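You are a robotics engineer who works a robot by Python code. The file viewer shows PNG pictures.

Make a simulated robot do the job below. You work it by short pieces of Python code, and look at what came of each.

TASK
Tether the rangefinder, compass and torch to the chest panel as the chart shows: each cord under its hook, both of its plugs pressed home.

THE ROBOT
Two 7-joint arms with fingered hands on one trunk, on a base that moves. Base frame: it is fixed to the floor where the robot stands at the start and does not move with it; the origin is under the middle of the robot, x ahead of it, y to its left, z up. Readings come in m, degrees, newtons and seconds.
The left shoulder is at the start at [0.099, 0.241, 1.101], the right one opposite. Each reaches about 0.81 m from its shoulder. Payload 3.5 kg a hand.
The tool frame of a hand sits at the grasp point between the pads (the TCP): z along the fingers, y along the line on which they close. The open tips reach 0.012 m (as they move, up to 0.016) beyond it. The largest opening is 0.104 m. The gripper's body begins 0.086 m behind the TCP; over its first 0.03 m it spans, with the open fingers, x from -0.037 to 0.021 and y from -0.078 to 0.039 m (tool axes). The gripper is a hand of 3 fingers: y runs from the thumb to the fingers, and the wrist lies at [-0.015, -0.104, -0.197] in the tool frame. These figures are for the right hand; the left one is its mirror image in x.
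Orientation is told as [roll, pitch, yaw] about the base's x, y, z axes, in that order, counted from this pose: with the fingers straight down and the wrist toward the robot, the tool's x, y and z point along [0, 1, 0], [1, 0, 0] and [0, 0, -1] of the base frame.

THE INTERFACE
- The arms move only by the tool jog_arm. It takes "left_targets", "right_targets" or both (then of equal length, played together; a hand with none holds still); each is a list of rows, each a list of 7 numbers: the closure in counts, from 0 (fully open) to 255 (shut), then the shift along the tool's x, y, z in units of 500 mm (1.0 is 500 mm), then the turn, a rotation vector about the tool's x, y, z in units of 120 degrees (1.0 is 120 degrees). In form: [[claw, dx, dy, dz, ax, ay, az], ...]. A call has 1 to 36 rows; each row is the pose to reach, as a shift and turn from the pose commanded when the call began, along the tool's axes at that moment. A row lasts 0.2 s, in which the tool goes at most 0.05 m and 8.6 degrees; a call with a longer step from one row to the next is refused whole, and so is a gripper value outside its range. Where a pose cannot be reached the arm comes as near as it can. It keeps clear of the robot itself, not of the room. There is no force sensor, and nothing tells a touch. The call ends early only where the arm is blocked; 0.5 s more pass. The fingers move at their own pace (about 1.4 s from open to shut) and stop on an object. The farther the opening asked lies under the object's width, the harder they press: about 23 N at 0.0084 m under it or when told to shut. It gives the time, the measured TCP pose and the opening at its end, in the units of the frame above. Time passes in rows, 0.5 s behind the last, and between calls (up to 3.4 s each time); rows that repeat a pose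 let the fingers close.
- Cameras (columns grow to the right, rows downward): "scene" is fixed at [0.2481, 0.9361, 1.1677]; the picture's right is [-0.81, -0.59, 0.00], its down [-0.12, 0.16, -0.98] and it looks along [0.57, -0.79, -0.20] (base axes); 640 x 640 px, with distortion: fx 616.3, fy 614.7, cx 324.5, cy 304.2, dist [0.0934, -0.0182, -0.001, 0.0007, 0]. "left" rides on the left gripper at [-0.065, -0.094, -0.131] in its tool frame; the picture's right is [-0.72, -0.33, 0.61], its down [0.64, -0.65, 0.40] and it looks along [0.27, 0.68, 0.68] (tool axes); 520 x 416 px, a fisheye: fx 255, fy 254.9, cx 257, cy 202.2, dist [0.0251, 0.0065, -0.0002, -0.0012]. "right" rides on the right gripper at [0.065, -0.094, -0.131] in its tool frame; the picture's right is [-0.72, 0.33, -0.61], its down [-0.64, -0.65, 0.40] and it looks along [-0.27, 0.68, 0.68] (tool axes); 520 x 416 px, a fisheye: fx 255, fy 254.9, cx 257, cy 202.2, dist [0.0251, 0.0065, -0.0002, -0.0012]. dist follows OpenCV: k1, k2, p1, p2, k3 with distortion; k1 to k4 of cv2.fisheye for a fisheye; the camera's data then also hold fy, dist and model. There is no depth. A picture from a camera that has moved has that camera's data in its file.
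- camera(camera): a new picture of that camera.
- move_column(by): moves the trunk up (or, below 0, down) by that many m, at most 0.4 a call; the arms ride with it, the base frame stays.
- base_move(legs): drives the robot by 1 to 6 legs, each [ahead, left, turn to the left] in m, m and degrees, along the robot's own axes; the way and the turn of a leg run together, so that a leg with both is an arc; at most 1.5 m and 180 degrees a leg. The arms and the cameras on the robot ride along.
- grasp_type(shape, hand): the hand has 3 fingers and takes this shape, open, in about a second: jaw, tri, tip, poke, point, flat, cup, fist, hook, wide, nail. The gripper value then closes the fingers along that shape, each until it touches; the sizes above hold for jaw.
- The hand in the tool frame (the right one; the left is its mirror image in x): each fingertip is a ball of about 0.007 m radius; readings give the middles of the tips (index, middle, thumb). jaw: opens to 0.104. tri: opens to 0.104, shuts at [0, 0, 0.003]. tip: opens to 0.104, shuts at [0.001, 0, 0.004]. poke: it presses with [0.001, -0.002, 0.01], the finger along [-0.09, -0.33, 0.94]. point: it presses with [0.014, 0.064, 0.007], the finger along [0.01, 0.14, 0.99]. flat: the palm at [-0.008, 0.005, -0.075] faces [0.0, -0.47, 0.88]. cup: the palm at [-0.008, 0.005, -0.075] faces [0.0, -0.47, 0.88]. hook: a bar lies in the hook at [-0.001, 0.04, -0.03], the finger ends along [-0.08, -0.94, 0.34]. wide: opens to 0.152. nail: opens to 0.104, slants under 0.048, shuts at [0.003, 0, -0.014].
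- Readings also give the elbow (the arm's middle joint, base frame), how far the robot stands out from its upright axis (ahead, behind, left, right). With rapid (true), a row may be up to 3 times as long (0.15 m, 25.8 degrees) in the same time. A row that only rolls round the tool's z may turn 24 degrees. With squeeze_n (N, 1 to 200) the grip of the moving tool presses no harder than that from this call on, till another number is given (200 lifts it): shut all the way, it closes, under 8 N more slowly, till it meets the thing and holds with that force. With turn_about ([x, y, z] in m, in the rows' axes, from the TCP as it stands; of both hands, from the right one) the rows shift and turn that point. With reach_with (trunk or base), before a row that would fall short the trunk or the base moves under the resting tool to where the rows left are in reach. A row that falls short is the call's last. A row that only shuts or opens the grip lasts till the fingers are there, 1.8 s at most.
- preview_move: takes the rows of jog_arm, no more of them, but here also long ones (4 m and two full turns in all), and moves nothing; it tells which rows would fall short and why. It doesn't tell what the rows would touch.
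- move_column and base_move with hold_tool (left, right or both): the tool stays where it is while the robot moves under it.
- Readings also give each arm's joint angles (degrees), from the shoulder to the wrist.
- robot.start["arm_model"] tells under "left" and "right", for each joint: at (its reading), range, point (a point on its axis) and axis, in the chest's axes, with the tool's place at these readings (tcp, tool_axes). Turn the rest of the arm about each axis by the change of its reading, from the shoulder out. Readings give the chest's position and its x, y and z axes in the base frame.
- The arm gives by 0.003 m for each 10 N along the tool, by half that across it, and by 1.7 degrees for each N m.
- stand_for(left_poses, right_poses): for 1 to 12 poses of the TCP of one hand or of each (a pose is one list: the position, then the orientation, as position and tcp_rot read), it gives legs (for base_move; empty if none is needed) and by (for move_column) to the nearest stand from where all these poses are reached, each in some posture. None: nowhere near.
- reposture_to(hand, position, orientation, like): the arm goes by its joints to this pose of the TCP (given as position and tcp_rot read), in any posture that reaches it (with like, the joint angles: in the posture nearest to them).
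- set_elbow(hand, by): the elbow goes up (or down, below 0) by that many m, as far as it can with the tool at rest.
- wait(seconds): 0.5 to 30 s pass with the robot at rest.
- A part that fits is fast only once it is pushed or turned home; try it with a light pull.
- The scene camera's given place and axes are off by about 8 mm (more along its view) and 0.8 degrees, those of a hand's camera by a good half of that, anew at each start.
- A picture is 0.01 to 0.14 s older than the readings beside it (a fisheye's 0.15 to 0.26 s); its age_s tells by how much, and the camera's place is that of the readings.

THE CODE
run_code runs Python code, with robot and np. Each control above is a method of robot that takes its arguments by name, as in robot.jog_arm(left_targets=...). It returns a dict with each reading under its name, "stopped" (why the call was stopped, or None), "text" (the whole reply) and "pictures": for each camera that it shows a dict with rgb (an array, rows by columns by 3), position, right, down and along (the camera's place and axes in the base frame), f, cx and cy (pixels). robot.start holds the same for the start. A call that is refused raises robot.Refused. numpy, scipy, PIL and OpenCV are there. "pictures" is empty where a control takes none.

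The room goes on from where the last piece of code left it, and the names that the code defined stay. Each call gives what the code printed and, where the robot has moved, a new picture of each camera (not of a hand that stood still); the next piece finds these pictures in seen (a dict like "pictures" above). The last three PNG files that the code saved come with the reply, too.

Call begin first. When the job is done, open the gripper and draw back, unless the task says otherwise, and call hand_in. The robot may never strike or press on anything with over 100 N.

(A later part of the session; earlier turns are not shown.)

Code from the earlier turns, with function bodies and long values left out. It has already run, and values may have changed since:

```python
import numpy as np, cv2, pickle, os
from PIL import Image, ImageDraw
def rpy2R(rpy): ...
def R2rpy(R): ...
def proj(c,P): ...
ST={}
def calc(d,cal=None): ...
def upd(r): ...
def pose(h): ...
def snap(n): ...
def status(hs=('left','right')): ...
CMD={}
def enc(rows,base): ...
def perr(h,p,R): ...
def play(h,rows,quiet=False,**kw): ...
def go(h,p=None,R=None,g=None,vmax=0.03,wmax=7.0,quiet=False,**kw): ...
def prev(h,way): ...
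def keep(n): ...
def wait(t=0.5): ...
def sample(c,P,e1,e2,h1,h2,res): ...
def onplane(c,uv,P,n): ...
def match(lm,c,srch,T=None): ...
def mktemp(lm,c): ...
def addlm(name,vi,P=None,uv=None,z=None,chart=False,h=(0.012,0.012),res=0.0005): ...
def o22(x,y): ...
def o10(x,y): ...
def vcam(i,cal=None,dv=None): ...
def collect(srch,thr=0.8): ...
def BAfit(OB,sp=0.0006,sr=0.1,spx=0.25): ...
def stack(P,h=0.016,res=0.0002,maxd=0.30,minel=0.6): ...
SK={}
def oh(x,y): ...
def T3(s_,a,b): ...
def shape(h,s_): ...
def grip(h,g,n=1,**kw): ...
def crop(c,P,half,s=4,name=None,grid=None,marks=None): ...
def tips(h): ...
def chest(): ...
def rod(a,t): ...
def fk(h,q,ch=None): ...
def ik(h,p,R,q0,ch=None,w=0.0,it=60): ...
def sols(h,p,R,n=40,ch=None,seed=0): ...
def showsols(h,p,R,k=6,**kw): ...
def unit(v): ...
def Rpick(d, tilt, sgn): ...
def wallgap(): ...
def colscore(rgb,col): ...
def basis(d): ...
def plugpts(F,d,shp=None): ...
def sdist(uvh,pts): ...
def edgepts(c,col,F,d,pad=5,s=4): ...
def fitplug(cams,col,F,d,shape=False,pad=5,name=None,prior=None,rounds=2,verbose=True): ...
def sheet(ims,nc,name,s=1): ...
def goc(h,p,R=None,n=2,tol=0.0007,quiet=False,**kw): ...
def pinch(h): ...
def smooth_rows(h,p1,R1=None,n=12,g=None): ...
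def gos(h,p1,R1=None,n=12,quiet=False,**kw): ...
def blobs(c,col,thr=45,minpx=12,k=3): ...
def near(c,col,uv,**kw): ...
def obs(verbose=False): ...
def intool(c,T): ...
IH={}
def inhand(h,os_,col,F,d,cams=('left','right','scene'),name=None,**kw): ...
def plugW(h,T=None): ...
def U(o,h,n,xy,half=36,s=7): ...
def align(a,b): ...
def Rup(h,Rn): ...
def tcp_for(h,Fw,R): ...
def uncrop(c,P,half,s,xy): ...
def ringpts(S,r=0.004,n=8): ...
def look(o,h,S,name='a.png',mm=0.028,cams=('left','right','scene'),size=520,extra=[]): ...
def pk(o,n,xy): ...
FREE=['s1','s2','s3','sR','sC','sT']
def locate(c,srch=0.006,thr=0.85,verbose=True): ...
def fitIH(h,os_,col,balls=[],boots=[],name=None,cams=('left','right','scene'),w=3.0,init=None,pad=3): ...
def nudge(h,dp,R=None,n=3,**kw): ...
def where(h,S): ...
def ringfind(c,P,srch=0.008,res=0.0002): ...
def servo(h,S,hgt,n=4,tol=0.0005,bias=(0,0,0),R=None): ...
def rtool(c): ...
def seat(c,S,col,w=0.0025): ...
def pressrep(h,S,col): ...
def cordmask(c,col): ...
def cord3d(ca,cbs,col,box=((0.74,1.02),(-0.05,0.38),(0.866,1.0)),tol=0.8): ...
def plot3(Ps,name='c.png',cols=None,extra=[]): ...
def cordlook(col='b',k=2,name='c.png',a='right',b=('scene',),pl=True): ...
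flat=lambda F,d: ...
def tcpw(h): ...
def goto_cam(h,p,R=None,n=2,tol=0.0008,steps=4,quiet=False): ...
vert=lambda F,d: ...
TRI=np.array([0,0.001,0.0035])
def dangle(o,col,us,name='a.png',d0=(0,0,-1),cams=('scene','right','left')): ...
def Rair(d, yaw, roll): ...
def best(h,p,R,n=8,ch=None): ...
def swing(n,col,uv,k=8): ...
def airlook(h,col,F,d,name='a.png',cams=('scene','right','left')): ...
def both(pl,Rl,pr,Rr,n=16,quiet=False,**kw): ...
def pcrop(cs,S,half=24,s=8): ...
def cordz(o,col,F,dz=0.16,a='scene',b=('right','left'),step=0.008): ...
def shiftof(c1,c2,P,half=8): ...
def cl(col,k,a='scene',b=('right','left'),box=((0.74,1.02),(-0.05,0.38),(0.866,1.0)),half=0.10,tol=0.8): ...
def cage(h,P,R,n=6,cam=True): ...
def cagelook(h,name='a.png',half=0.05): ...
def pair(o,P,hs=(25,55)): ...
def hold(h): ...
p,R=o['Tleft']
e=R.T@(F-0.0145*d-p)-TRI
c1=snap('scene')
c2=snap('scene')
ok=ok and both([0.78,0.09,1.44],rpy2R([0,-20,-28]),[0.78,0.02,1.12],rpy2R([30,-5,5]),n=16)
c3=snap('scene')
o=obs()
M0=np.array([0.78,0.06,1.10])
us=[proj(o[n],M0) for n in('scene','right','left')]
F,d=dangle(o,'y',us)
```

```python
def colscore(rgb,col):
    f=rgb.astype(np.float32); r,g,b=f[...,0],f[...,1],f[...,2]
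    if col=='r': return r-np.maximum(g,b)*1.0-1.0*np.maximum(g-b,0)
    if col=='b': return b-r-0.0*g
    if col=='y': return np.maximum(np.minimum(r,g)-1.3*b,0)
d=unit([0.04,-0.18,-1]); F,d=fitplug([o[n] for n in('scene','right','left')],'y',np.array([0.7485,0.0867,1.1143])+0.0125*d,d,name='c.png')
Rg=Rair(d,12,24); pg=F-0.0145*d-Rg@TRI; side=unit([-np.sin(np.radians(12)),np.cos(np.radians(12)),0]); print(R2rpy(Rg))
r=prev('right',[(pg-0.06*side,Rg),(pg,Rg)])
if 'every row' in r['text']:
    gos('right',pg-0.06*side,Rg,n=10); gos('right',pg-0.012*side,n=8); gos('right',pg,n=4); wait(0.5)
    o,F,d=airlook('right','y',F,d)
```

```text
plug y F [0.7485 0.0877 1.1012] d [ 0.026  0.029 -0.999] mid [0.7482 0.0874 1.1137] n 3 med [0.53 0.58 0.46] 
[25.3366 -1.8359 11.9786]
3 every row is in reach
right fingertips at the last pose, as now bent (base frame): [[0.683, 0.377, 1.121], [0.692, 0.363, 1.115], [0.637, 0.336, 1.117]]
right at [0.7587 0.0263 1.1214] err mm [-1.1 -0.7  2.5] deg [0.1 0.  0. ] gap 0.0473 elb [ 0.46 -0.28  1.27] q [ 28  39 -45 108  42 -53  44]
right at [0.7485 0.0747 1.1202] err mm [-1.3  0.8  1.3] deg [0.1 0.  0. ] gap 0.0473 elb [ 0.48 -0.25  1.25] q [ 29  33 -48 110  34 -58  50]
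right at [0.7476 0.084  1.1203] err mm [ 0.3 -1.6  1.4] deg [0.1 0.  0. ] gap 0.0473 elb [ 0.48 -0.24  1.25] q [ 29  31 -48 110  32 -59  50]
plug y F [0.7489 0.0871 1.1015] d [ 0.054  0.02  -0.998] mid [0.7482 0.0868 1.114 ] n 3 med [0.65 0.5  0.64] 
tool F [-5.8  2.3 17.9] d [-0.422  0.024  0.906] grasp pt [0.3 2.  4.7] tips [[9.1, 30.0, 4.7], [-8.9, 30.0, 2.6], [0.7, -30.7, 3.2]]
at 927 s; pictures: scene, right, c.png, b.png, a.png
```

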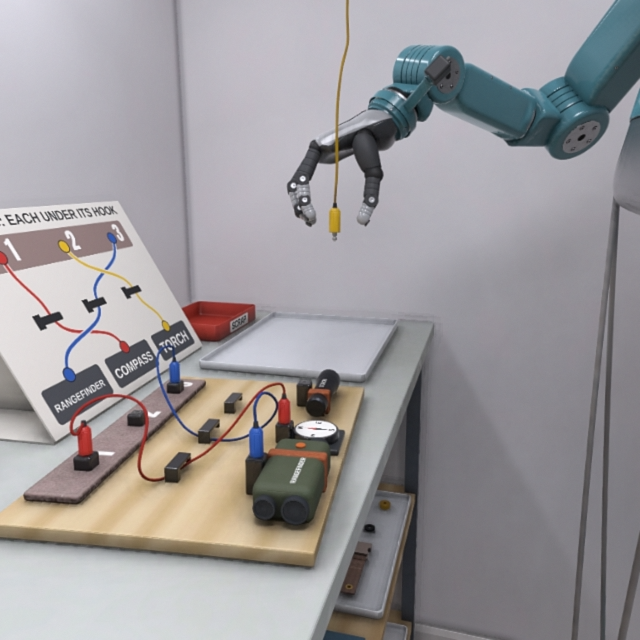

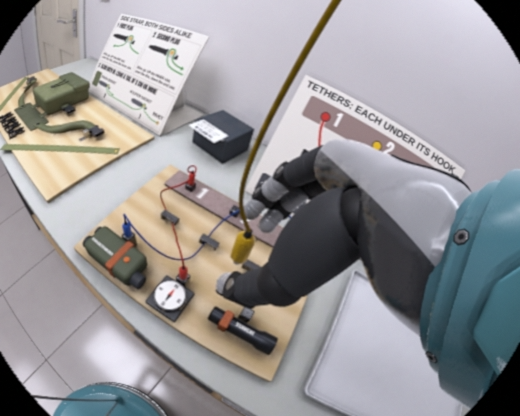

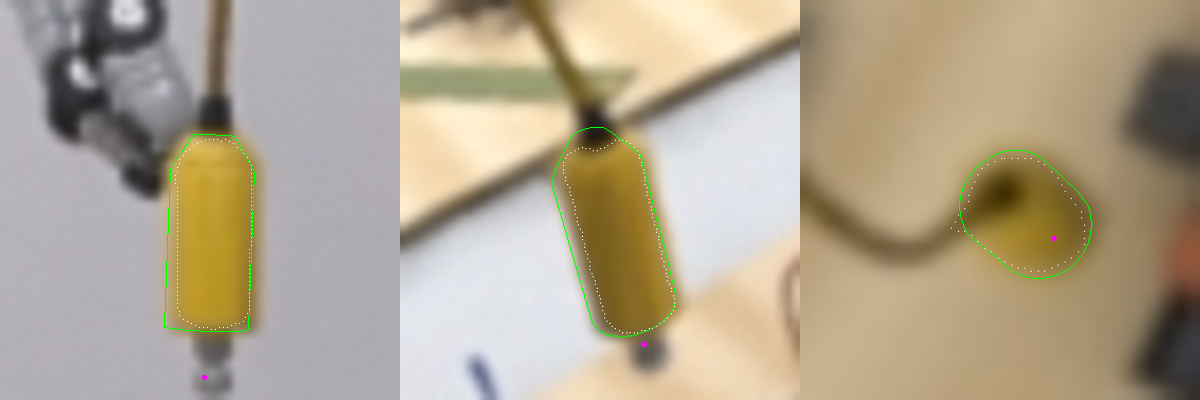

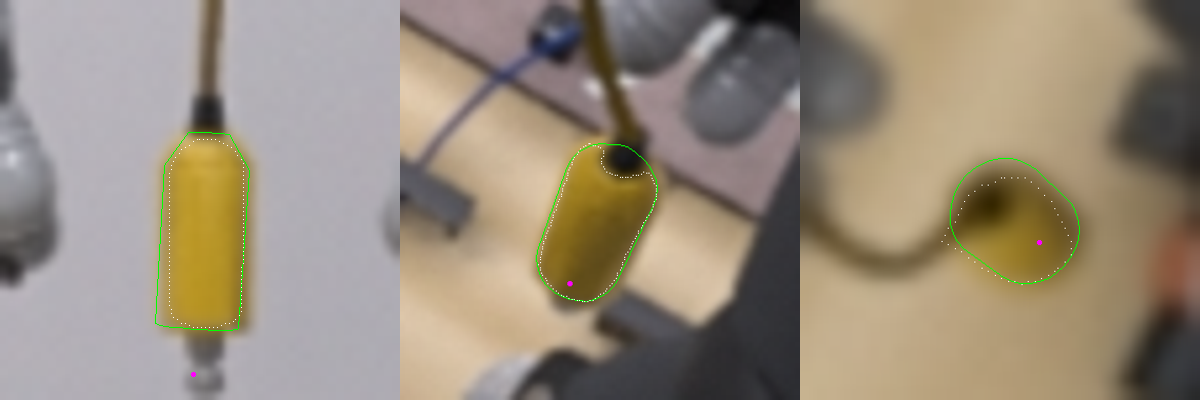

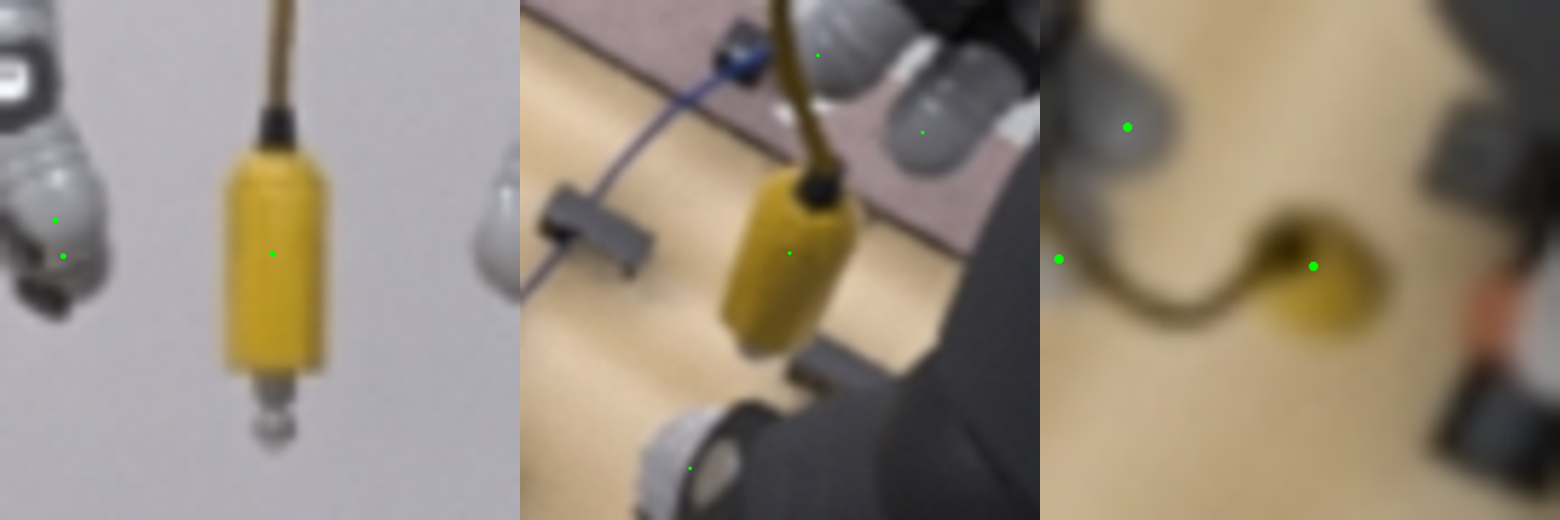

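```python
p0,R0_=CMD['right']; Rn=Rair(unit([0.02,0.02,-1]),12,16)
gos('right',p0+R0_@np.array([0.0,0.0005,0.0007]),Rn,n=5); grip('right',190,n=3); wait(0.5)
o,F,d=airlook('right','y',F,d)
p,R=o['Tright']; e=R.T@(F-0.0145*d-p)-TRI; print(e*1000)
if np.abs(e).max()<0.0022:
    grip('right',255,n=6,squeeze_n=6); grip('right',255,n=3,squeeze_n=9)
    gos('left',[0.775,0.11,1.455],n=6); wait(1)
    o,F,d=airlook('right','y',F,unit(d+0.5*(R[:,2]-d)),name='c.png')
```

```text
right at [0.7466 0.0848 1.1184] err mm [-1.2 -1.2  0.2] deg [ 0.  -0.   0.1] gap 0.0473 elb [ 0.49 -0.23  1.24] q [ 31  29 -51 111  26 -68  52]
right g 190 gap 0.0275 tips [[9.3, 20.4, 4.2], [-9.0, 20.8, 5.2], [-1.1, -21.2, 2.9]]
plug y F [0.749  0.0873 1.1019] d [ 0.063  0.022 -0.998] mid [0.7482 0.087  1.1144] n 3 med [0.67 0.52 0.46] 
tool F [-3.2  3.1 17.4] d [-0.284  0.039  0.958] grasp pt [0.9 2.5 3.5] tips [[9.3, 20.4, 4.2], [-9.0, 20.8, 5.2], [-1.1, -21.2, 2.9]]
[0.8649 1.5268 0.0348]
right g 255 gap 0.0048 tips [[8.9, 5.4, 4.9], [-7.4, 10.0, 3.8], [-0.7, -13.0, 2.9]]
right g 255 gap 0.0028 tips [[9.4, 5.3, 4.9], [-9.6, 8.0, 4.2], [-0.1, -12.1, 2.9]]
left at [0.7744 0.1106 1.4551] err mm [-0.6  0.6  0.1] deg [-0.2 -0.1 -0.3] gap 0.0043 elb [0.62 0.46 1.51] q [ 94  22 -68 113  52 -82  60]
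plug y F [0.7474 0.0834 1.1011] d [ 0.014  0.047 -0.999] mid [0.7472 0.0828 1.1136] n 3 med [0.65 2.65 1.09] 
tool F [-6.6  0.7 17. ] d [-0.251 -0.004  0.968] grasp pt [-3.   0.8  3. ] tips [[9.0, 5.0, 4.0], [-9.6, 8.0, 4.2], [0.3, -12.4, 2.1]]
at 936 s; pictures: scene, right, left, a.png, b.png, c.png
```

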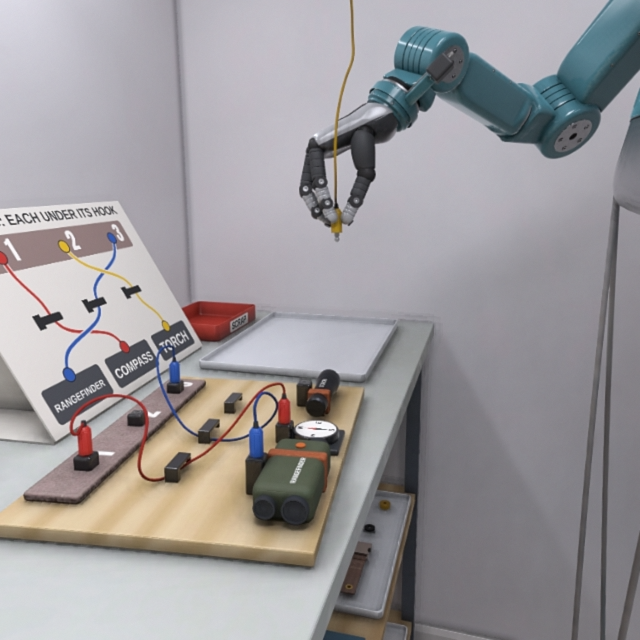

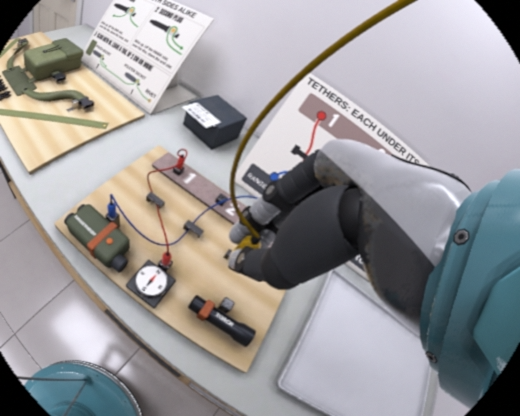

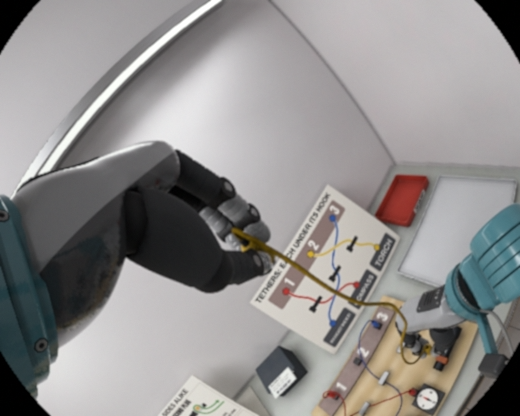

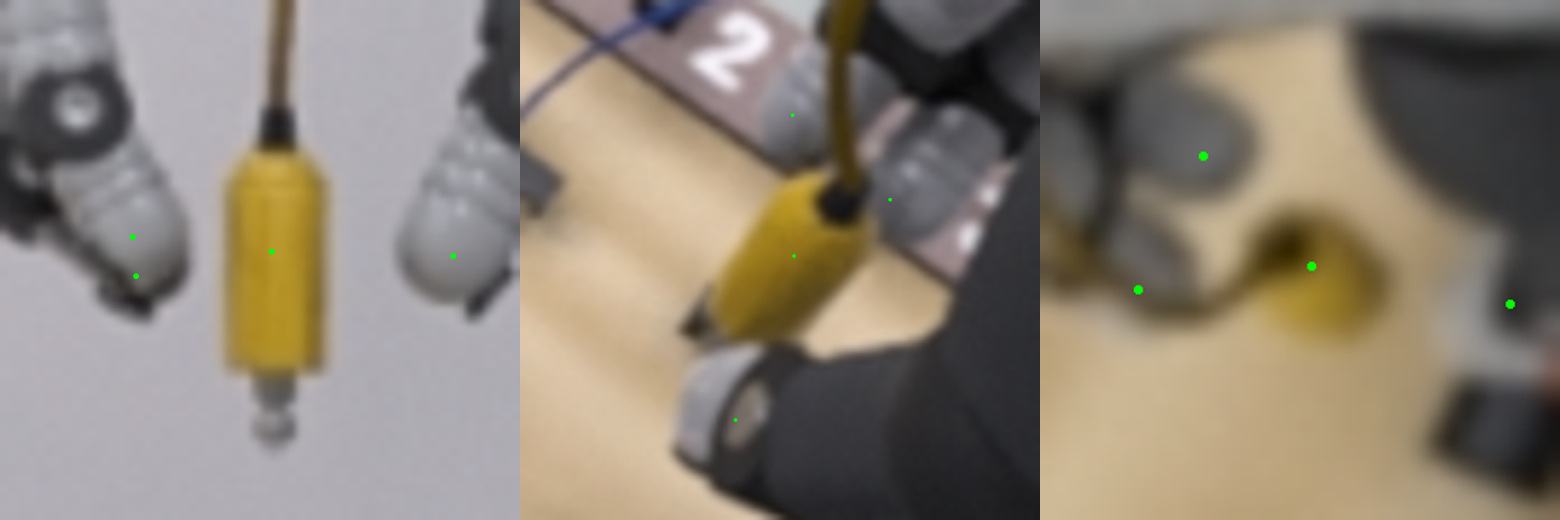

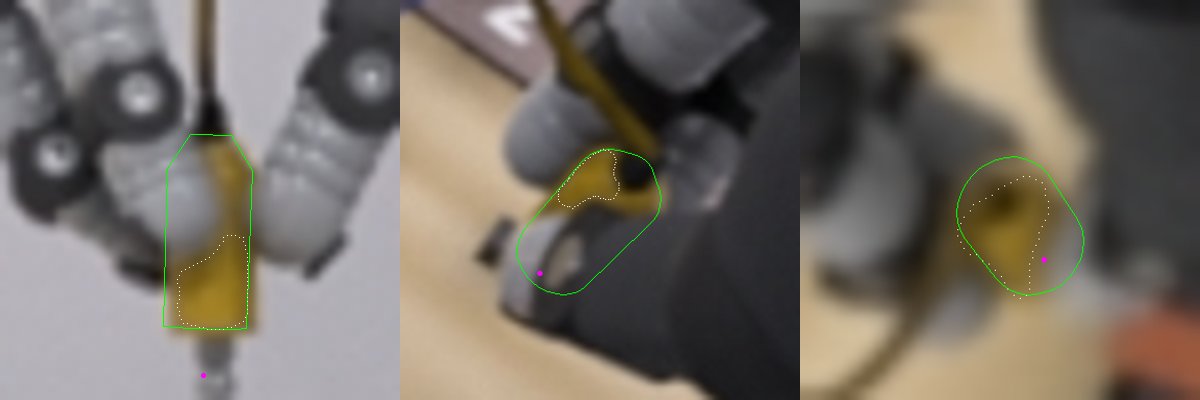

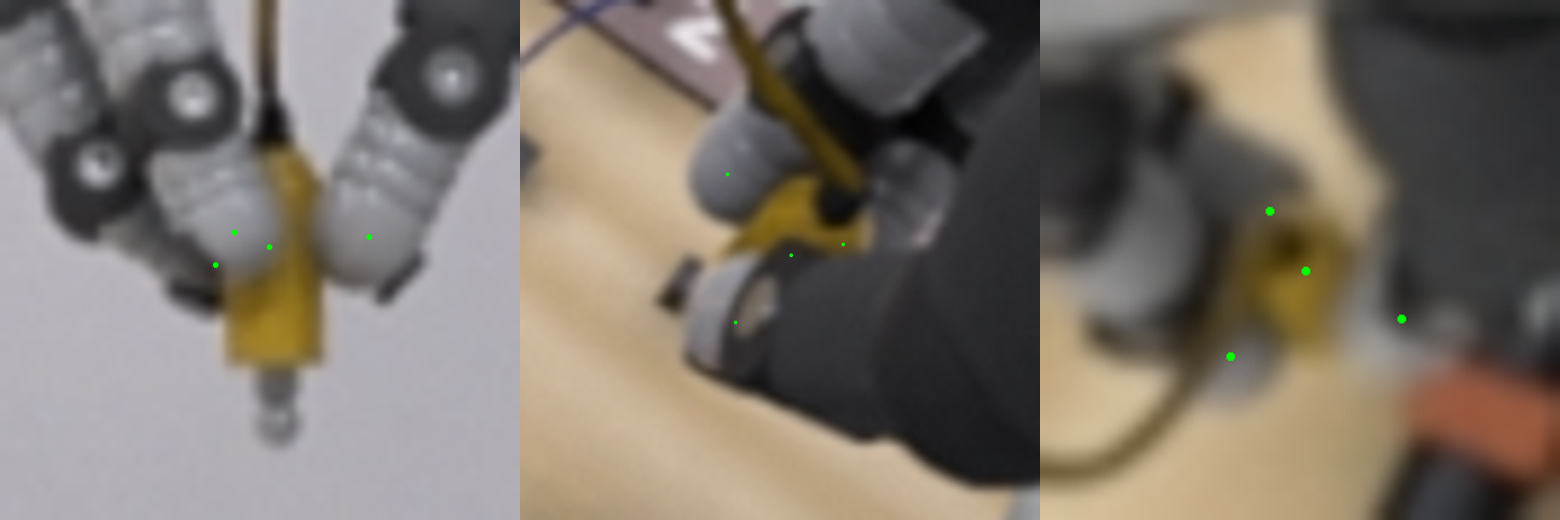

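```python
IH['right']=(np.array([-0.004,-0.001,0.0175]),unit([-0.2,-0.05,0.97]))
S=SK['sT']; R=Rup('right',rpy2R([10,0,10]))
ok=both([0.87,0.17,1.38],rpy2R([0,-15,-28]),[0.785,0.055,1.13],R,n=18)
if ok:
    upd(robot.move_column(by=-0.11)); CMD.clear()
    upd(robot.move_column(by=-0.10,hold_tool='both')); CMD.clear()
    upd(robot.set_elbow(hand='right',by=0.08)); upd(robot.set_elbow(hand='left',by=0.05)); CMD.clear(); status()
    Ra=Rup('right',rpy2R([10,0,-5])); Rb=Rup('right',rpy2R([10,0,40]))
    ok=both([0.89,0.17,1.22],rpy2R([0,-15,-28]),tcp_for('right',S+[0,0,0.06],Rb),Rb,n=16)
    wait(1); ob=obs(); ib=look(ob,'right',S+[0,0,0.04],None)
    gos('right',tcp_for('right',S+[0,0,0.06],Ra),Ra,n=14); wait(1); oc=obs(); ic=look(oc,'right',S+[0,0,0.04],None)
    sheet(ib+ic,3,'a.png')
    for o in(ob,oc): print(np.round(o['tipsright']*1000,1).tolist())
```

```text
left at [0.8697 0.1712 1.381 ] err [-0.3  1.2  1. ] elb [0.61 0.49 1.46] q [ 85  27 -70  96  54 -67  42] tips [[-9.7, 8.5, 3.6], [9.1, 9.1, 4.0], [0.4, -10.5, 3.1]]
right at [0.7843 0.0536 1.1312] err [-0.7 -1.4  1.2] elb [ 0.51 -0.23  1.26] q [ 36  29 -51 107  25 -70  49] tips [[9.0, 5.0, 4.0], [-9.6, 8.0, 4.2], [0.3, -12.4, 2.1]]
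left [0.8707 0.1712 1.2699] rpy [ -0.1 -15.4 -28. ] gap 0.0043 tri elb [0.647 0.478 1.289] q [97.1, 23.9, -59.6, 95.3, 60.6, -80.7, 38.5]
right [0.7841 0.0545 1.0213] rpy [11.5 -2.9 10.1] gap 0.0046 tri elb [ 0.57  -0.259  1.111] q [55.5, 35.0, -55.5, 121.1, 36.9, -83.0, 60.5]
t 946.8 base [0.312  0.1366] -0.2 chest [0.3426 0.1373 1.2647] travel [-0.358, 0.396]
left at [0.8887 0.1686 1.2201] err [-1.3 -1.4  0.1] elb [0.65 0.48 1.26] q [ 91  24 -62  95  56 -76  38] tips [[-9.7, 8.5, 3.6], [9.1, 9.1, 4.0], [0.4, -10.5, 3.1]]
right at [0.7958 0.0533 0.9772] err [ 0.5 -0.5 -0.1] elb [ 0.57 -0.27  1.12] q [ 55  38 -57 106  61 -62  19] tips [[9.0, 5.0, 4.0], [-9.6, 8.0, 4.2], [0.3, -12.4, 2.1]]
right at [0.7955 0.0521 0.9777] err mm [-0.1 -1.8  0.4] deg [-0.3 -0.1 -0.2] gap 0.0046 elb [ 0.56 -0.23  1.08] q [ 49  29 -57 118  21 -89  72]
[[9.0, 5.0, 4.0], [-9.6, 8.0, 4.2], [0.3, -12.4, 2.1]]
[[9.0, 5.0, 4.0], [-9.6, 8.0, 4.2], [0.3, -12.4, 2.1]]
at 955 s; pictures: scene, right, left, a.png
```

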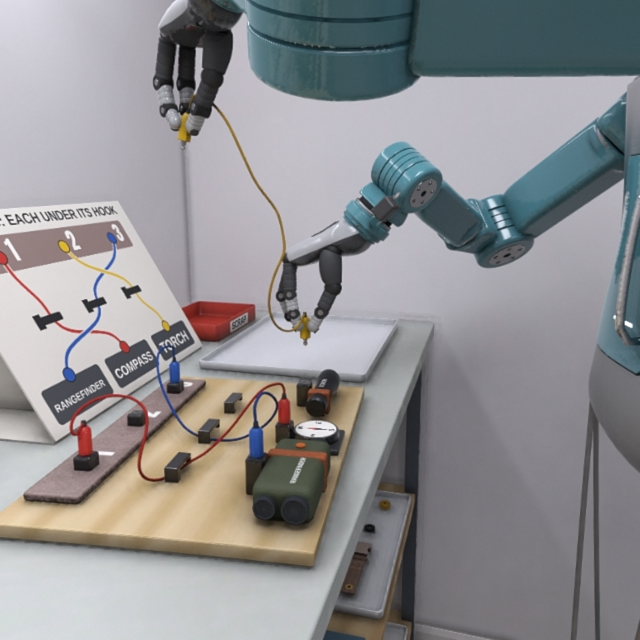

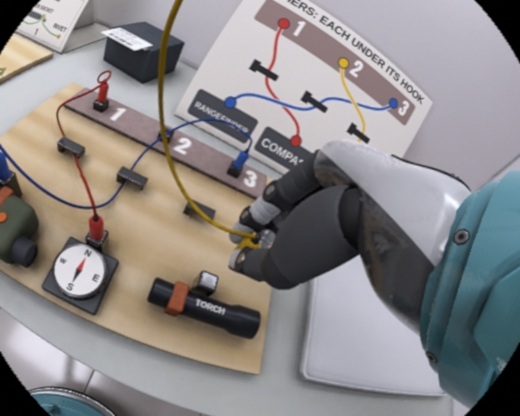

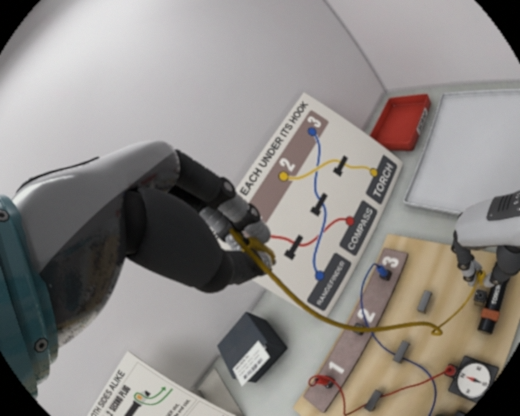

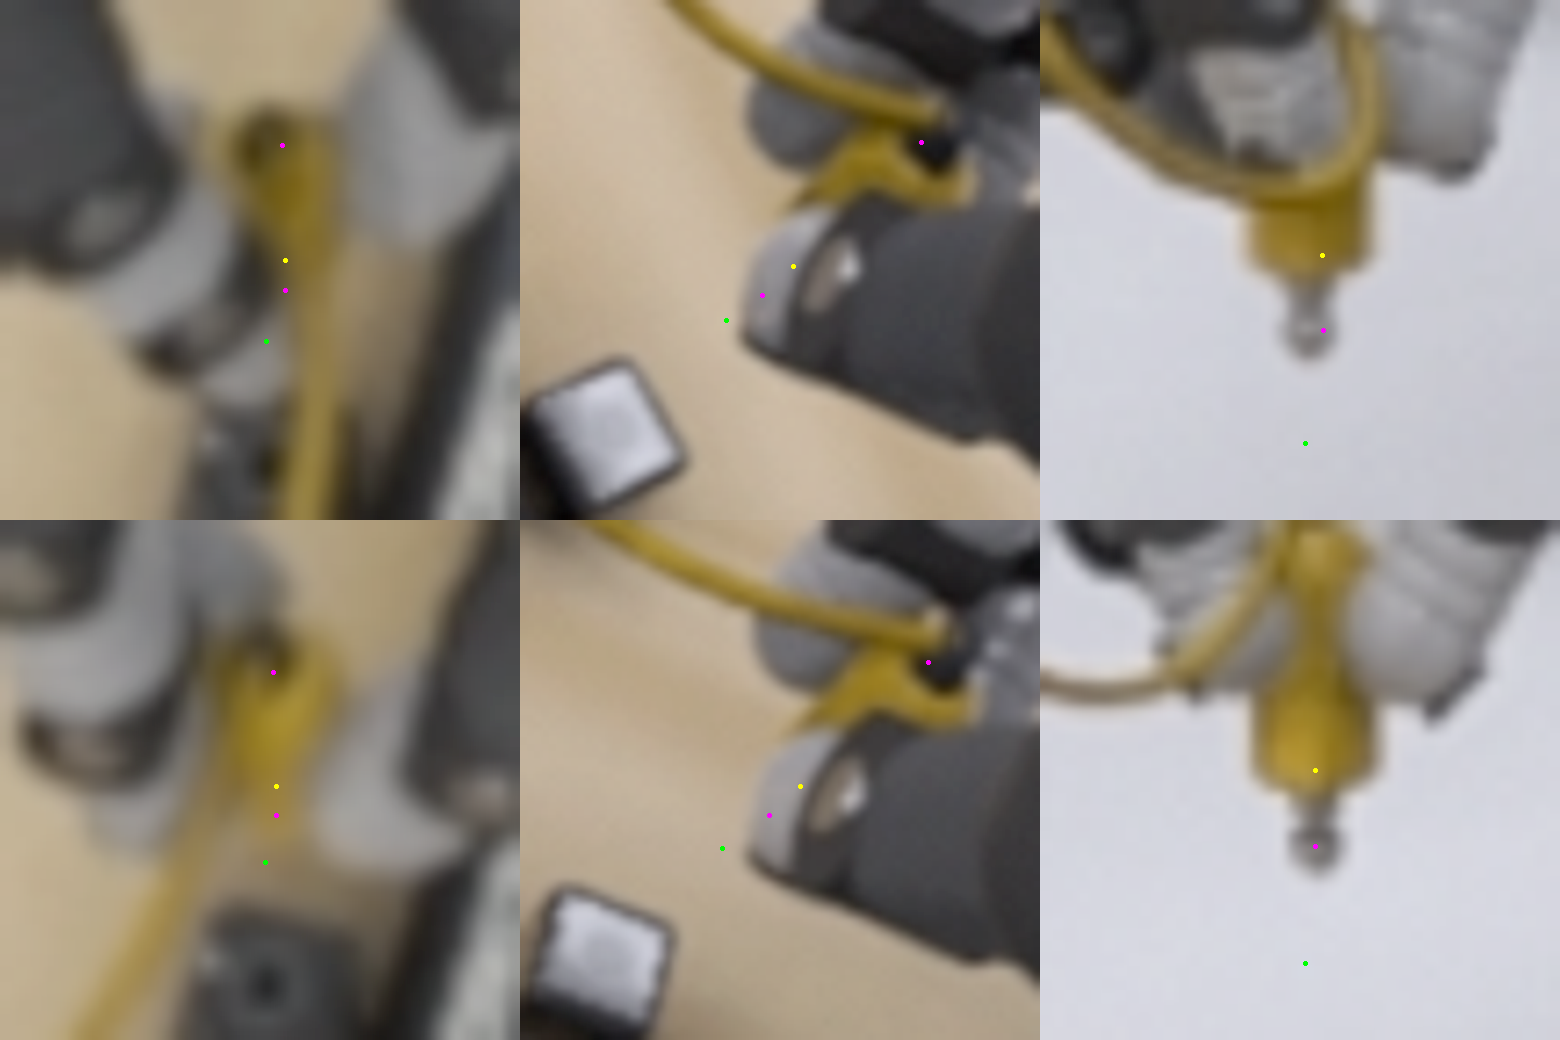

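```python
fitIH('right',[ob,oc],'y',balls=[(ob,pk(ob,'scene',(1309,332))),(oc,pk(oc,'scene',(1317,847)))],
      boots=[(ob,pk(ob,'right',(931,146))),(oc,pk(oc,'right',(938,664))),(ob,pk(ob,'left',(262,148))),(oc,pk(oc,'left',(266,662)))],name='b.png',cams=('scene',),w=4)
R=Rup('right',rpy2R([10,0,-5])); print(R2rpy(R))
both([0.89,0.17,1.195],None,tcp_for('right',S+[0,0,0.024],R),R,n=8)
servo('right',S,0.005)
o=obs(); look(o,'right',S); print(o['tipsright']*1000)
```

```text
plug y F [-0.0061 -0.0002  0.0178] d [-0.234 -0.06   0.97 ] mid [-0.0032  0.0005  0.0057] n 2 med [0.94 1.23] 
pick res [-0.   0.1  0.  -0.1 -0.  -0.2  0.  -0.   0.2 -0.2  0.1 -0.1  0. ]
[13.5664 -3.442  -5.1072]
left at [0.8898 0.1698 1.1951] err [-0.2 -0.2  0.1] elb [0.65 0.48 1.25] q [ 88  25 -63  96  54 -74  39] tips [[-9.7, 8.5, 3.6], [9.1, 9.1, 4.0], [0.4, -10.5, 3.1]]
right at [0.7946 0.0544 0.9427] err [-0.1 -0.8  0.7] elb [ 0.55 -0.24  1.06] q [ 45  31 -60 116  17 -81  74] tips [[9.0, 5.0, 4.0], [-9.6, 8.0, 4.2], [0.3, -12.4, 2.1]]
ball-S mm [-0.4 -1.  16.5] F-S [-0.4 -1.  24.7] d [ 0.004 -0.    -1.   ] lm 14 read [-0.  -0.9 24.7] gap 0.0046
ball-S mm [0.9 0.2 5.7] F-S [ 0.9  0.2 13.9] d [ 0.003 -0.001 -1.   ] lm 14 read [ 1.  -0.1 13.7] gap 0.0046
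ball-S mm [0.9 0.1 4.4] F-S [ 0.9  0.2 12.6] d [ 0.004 -0.    -1.   ] lm 14 read [ 2.1  1.3 11.6] gap 0.0046
ball-S mm [-0.4  0.8  5. ] F-S [-0.4  0.8 13.2] d [ 0.004 -0.    -1.   ] lm 14 read [-0.9  0.7 12.6] gap 0.0046
ball-S mm [-0.6 -0.   4.4] F-S [-0.6 -0.  12.6] d [ 0.004 -0.    -1.   ] lm 14 read [-0.1 -2.4 12.5] gap 0.0046
[[  9.    5.    4. ]
 [ -9.6   8.    4.2]
 [  0.3 -12.4   2.1]]
at 961 s; pictures: scene, right, left, b.png, a.png
```

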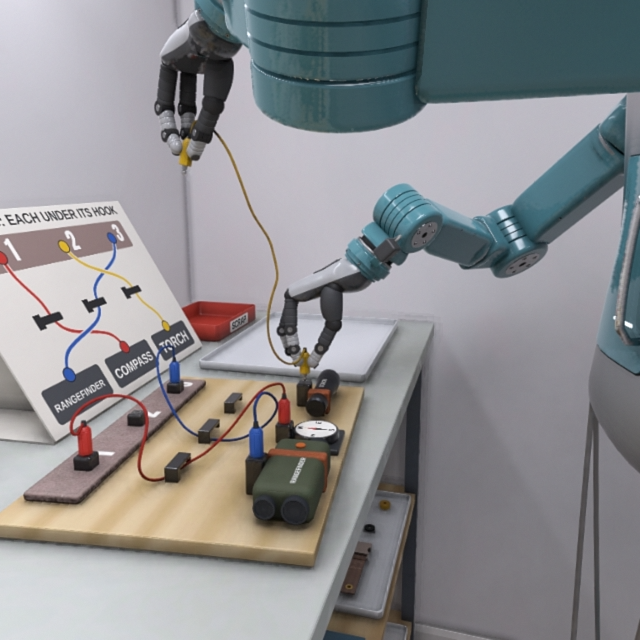

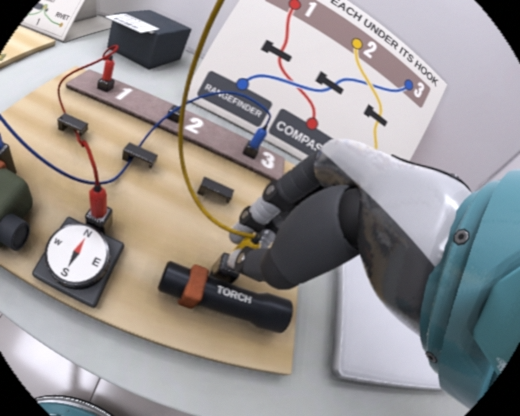

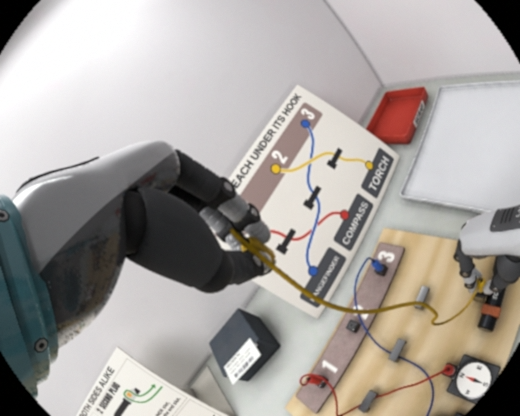

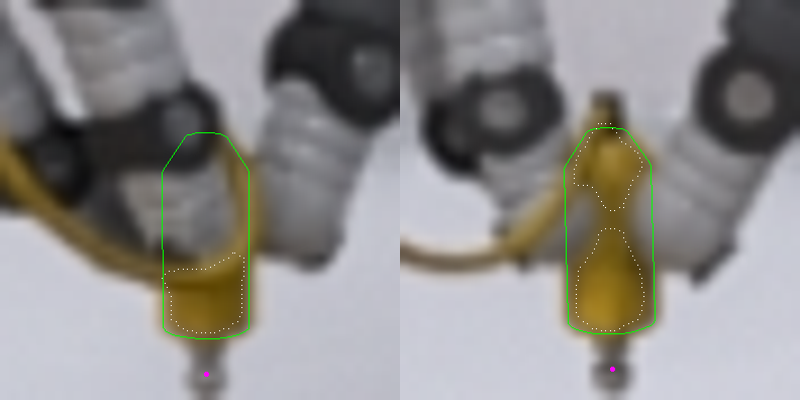

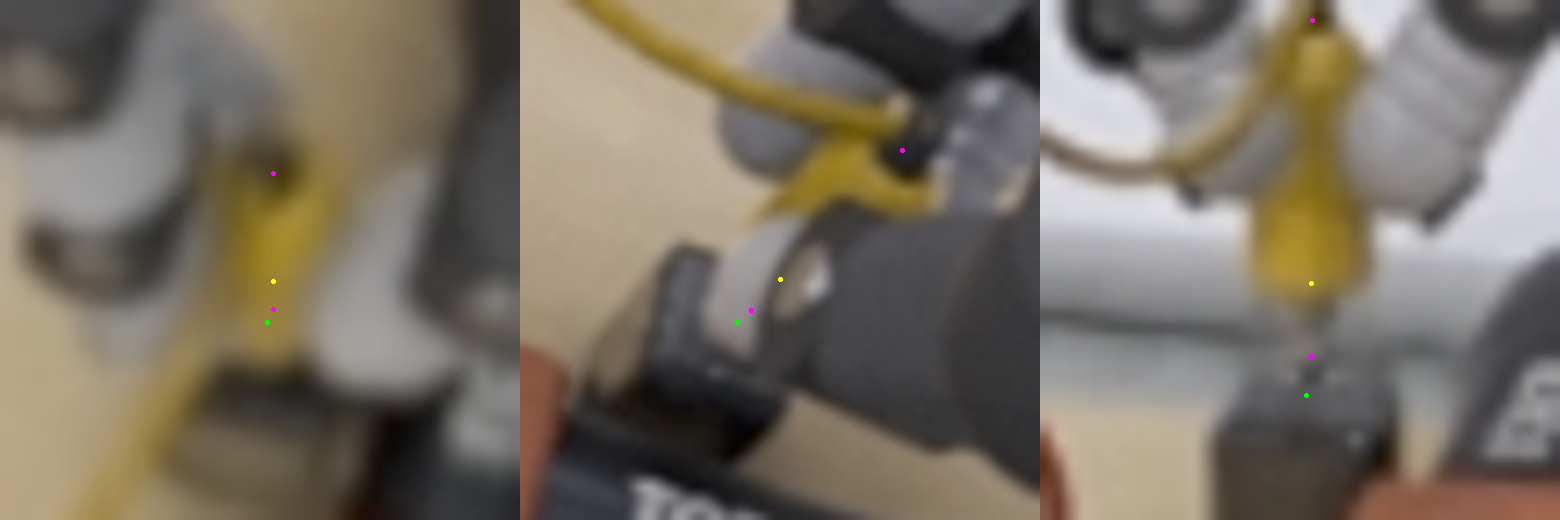

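```python
ims=[]
nudge('right',[0.0004,0,-0.0025],n=2); ims.append(pcrop(pressrep('right',S,'y'),S,20,9))
for i in range(5):
    nudge('right',[0,0,-0.0025],n=2); ims.append(pcrop(pressrep('right',S,'y'),S,20,9))
    if ST['right_fingertips'][2][1]>-0.006: print('lost?'); break
o=obs(); look(o,'right',S,'b.png'); sheet(ims,3,'a.png')
```

```text
[-0.4 -1.  11.6] cmd [-0.4  0.1 10. ] [[9.0, 5.0, 4.0], [-9.6, 8.0, 4.2], [0.3, -12.4, 2.1]] [8.2, 22.8]
[-0.8 -0.2  8.8] cmd [-0.4  0.1  7.5] [[9.0, 5.0, 4.0], [-9.6, 8.0, 4.2], [0.2, -11.0, 2.1]] [7.0, 37.6]
[-0.6 -0.2  7.5] cmd [-0.4  0.1  5. ] [[9.0, 5.0, 4.0], [-9.6, 8.0, 4.2], [0.2, -11.0, 2.1]] [6.2, 37.0]
[-0.9 -0.3  5.8] cmd [-0.4  0.1  2.5] [[9.0, 5.0, 4.0], [-9.6, 8.0, 4.2], [0.2, -11.0, 2.1]] [4.6, 35.6]
[-0.6 -0.1  4.2] cmd [-0.4  0.1  0. ] [[9.0, 5.0, 4.0], [-9.6, 8.0, 4.2], [0.2, -11.0, 2.1]] [16.0, 34.6]
[-0.5  0.2  3.3] cmd [-0.4  0.1 -2.5] [[9.0, 5.0, 4.0], [-9.6, 8.0, 4.2], [0.2, -11.0, 2.1]] [16.0, 33.6]
at 965 s; pictures: scene, right, b.png, a.png
```

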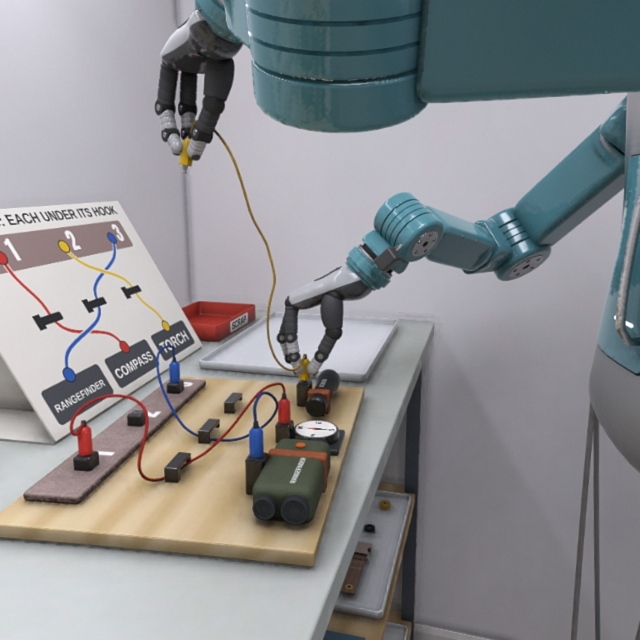

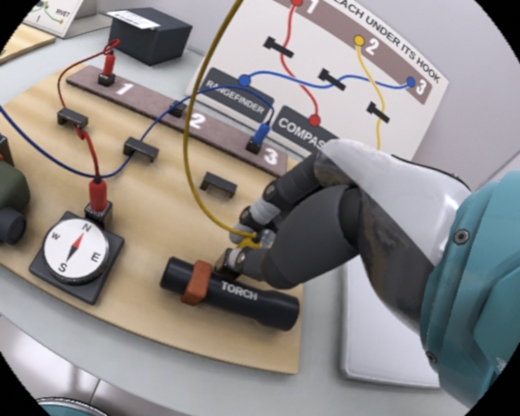

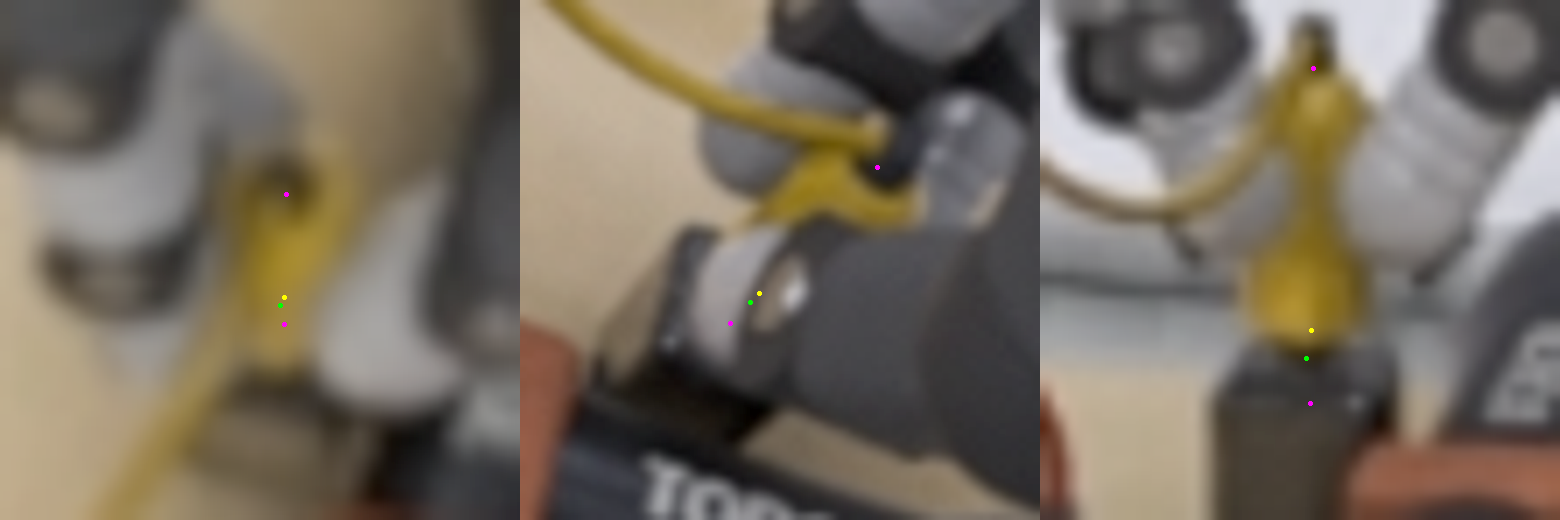

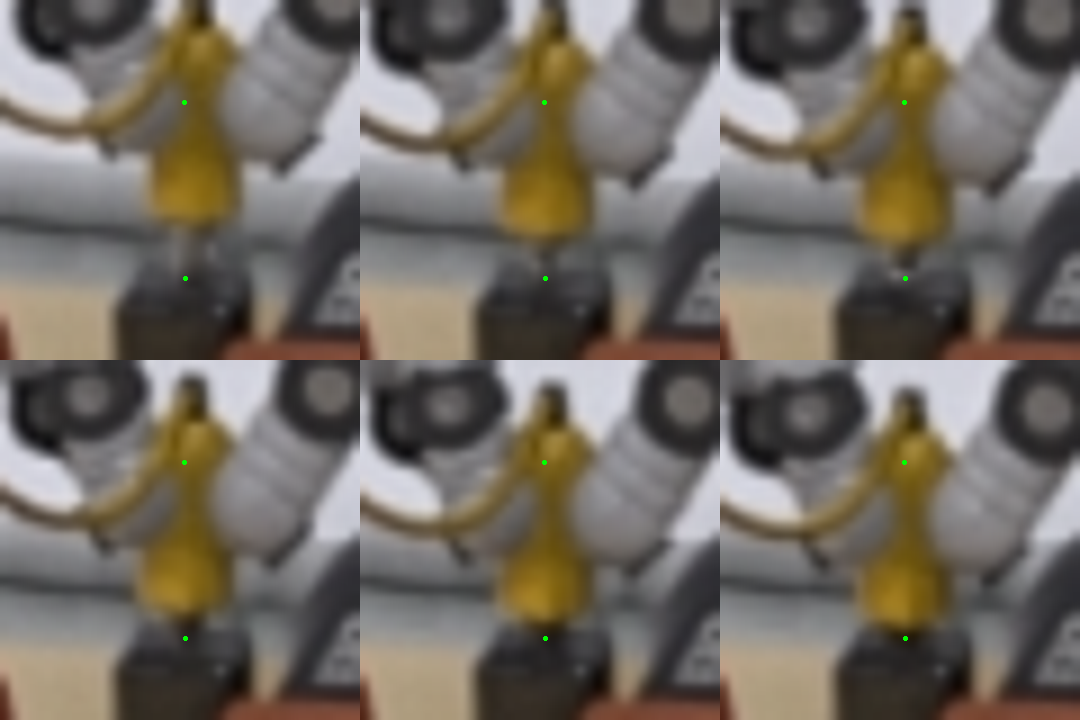

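```python
ims=[]
for i in range(4):
    nudge('right',[0.0003 if i<2 else 0,0,-0.002],n=2); cs=pressrep('right',S,'y'); ims.append(pcrop(cs,S,20,9))
    if ST['right_fingertips'][2][1]>-0.006: print('lost?'); break
o=obs(); look(o,'right',S,'b.png'); sheet(ims,4,'a.png')
```

```text
[-0.8 -0.   1.2] cmd [-0.1  0.1 -4.5] [[9.0, 5.0, 4.0], [-8.8, 9.9, 4.4], [0.2, -11.0, 2.1]] [16.0, 16.0]
[-0.4  0.4 -0.9] cmd [ 0.2  0.1 -6.5] [[9.0, 5.0, 4.0], [-8.7, 8.5, 3.6], [0.2, -11.0, 2.1]] [15.6, 16.0]
[-0.1  0.5 -1.5] cmd [ 0.2  0.1 -8.5] [[9.0, 5.0, 4.0], [-8.9, 8.9, 3.4], [0.2, -11.0, 2.1]] [14.8, 16.0]
[-0.   0.6 -2.3] cmd [  0.2   0.1 -10.5] [[9.0, 5.0, 4.0], [-8.9, 8.9, 3.4], [0.2, -11.0, 2.1]] [13.8, 16.0]
at 968 s; pictures: scene, right, b.png, a.png
```

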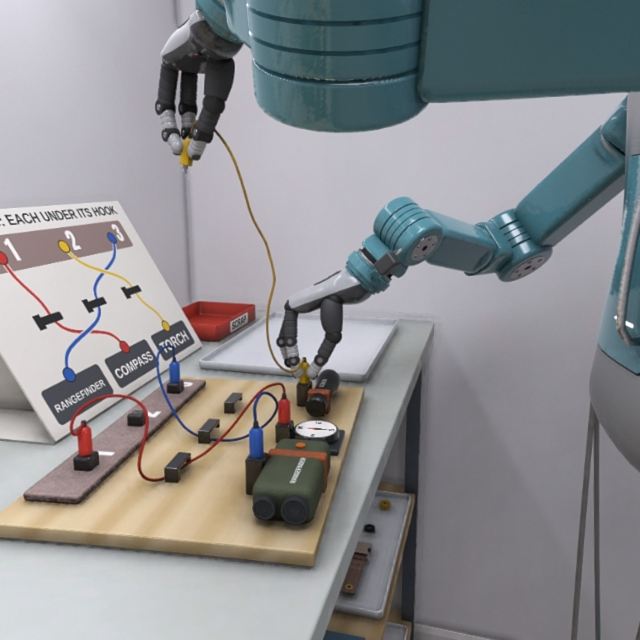

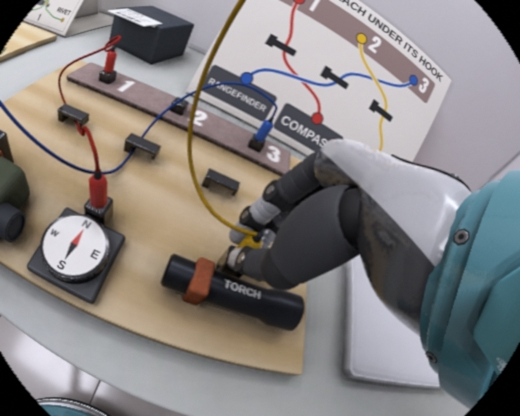

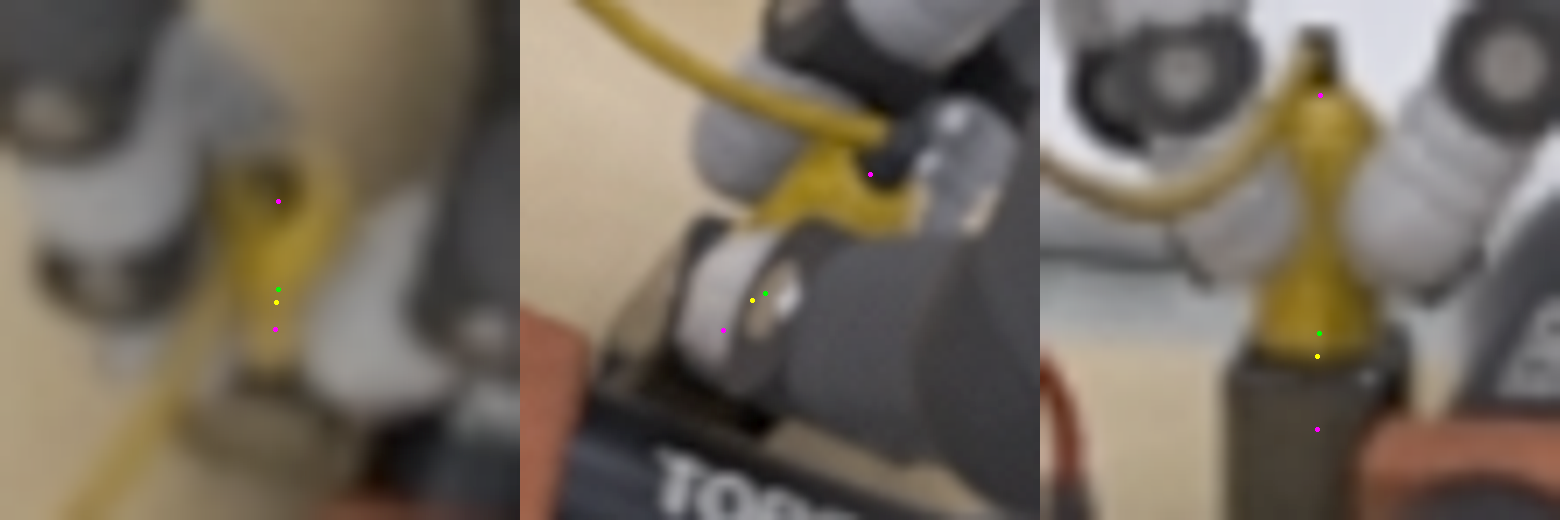

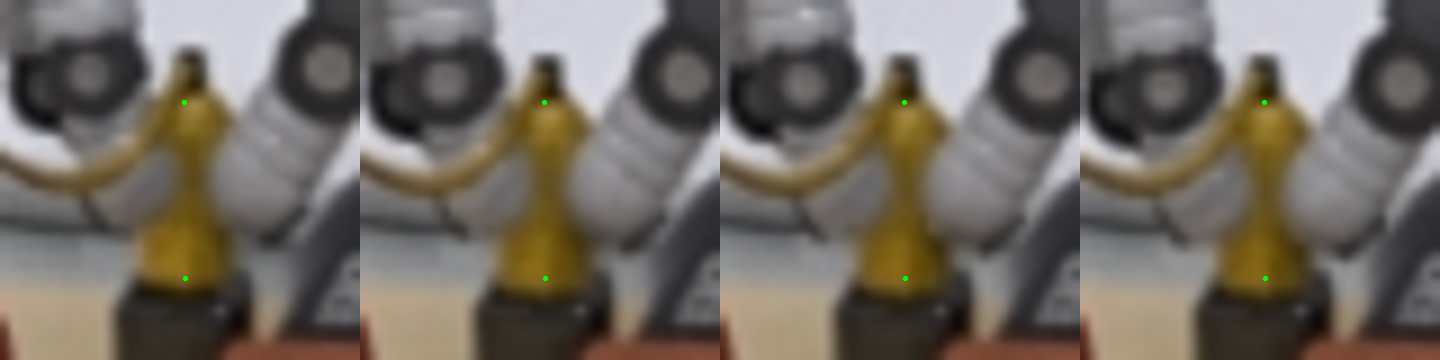

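```python
ims=[]
for dz in(0.005,0.004,0.003,-0.003):
    nudge('right',[0,0,dz],n=2); ims.append(pcrop(pressrep('right',S,'y'),S,20,9))
grip('right',190,n=3); ims.append(pcrop(pressrep('right',S,'y'),S,20,9))
FREE.remove('sT')
nudge('right',[0,-0.02,0.03],n=6); nudge('right',[0,-0.04,0.04],n=6)
ims.append(pcrop(snap('scene'),S,20,9))
sheet(ims,6,'b.png')
gos('right',[0.82,-0.06,1.02],rpy2R([20,0,45]),n=10)
o,Pc=cl('y',3)
```

```text
[-0.4  0.5 -2.4] cmd [ 0.2  0.1 -5.5] [[8.2, 5.9, 4.0], [-9.0, 9.9, 3.2], [0.2, -11.0, 2.1]] [14.0, 16.0]
[-0.8  0.3 -1.8] cmd [ 0.2  0.1 -1.5] [[8.6, 6.5, 5.3], [-9.0, 9.9, 3.2], [0.2, -11.0, 2.1]] [15.6, 16.0]
[-1.4 -0.6 -0.7] cmd [0.2 0.1 1.5] [[8.6, 6.5, 5.3], [-9.0, 9.9, 3.2], [0.2, -11.0, 2.1]] [16.0, 16.0]
[-1.5 -0.7 -0.7] cmd [ 0.2  0.1 -1.5] [[9.6, 5.5, 3.4], [-9.0, 9.9, 3.2], [0.2, -11.0, 2.1]] [16.0, 16.0]
right g 190 gap 0.0277 tips [[9.6, 20.1, 4.1], [-9.0, 20.5, 4.2], [-0.1, -21.9, 2.1]]
[-2.3 -0.8 -0.9] cmd [ 0.2  0.1 -1.5] [[9.6, 20.1, 4.1], [-9.0, 20.5, 4.2], [-0.1, -21.9, 2.1]] [-1.6, 28.0]
right at [ 0.8193 -0.0605  1.0213] err mm [-0.7 -0.5  1.3] deg [-0.1 -0.1  0.1] gap 0.0277 elb [ 0.56 -0.31  1.15] q [ 60  46 -48  89  92 -71  -9]
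at 977 s; pictures: scene, right, c.png, a.png
```

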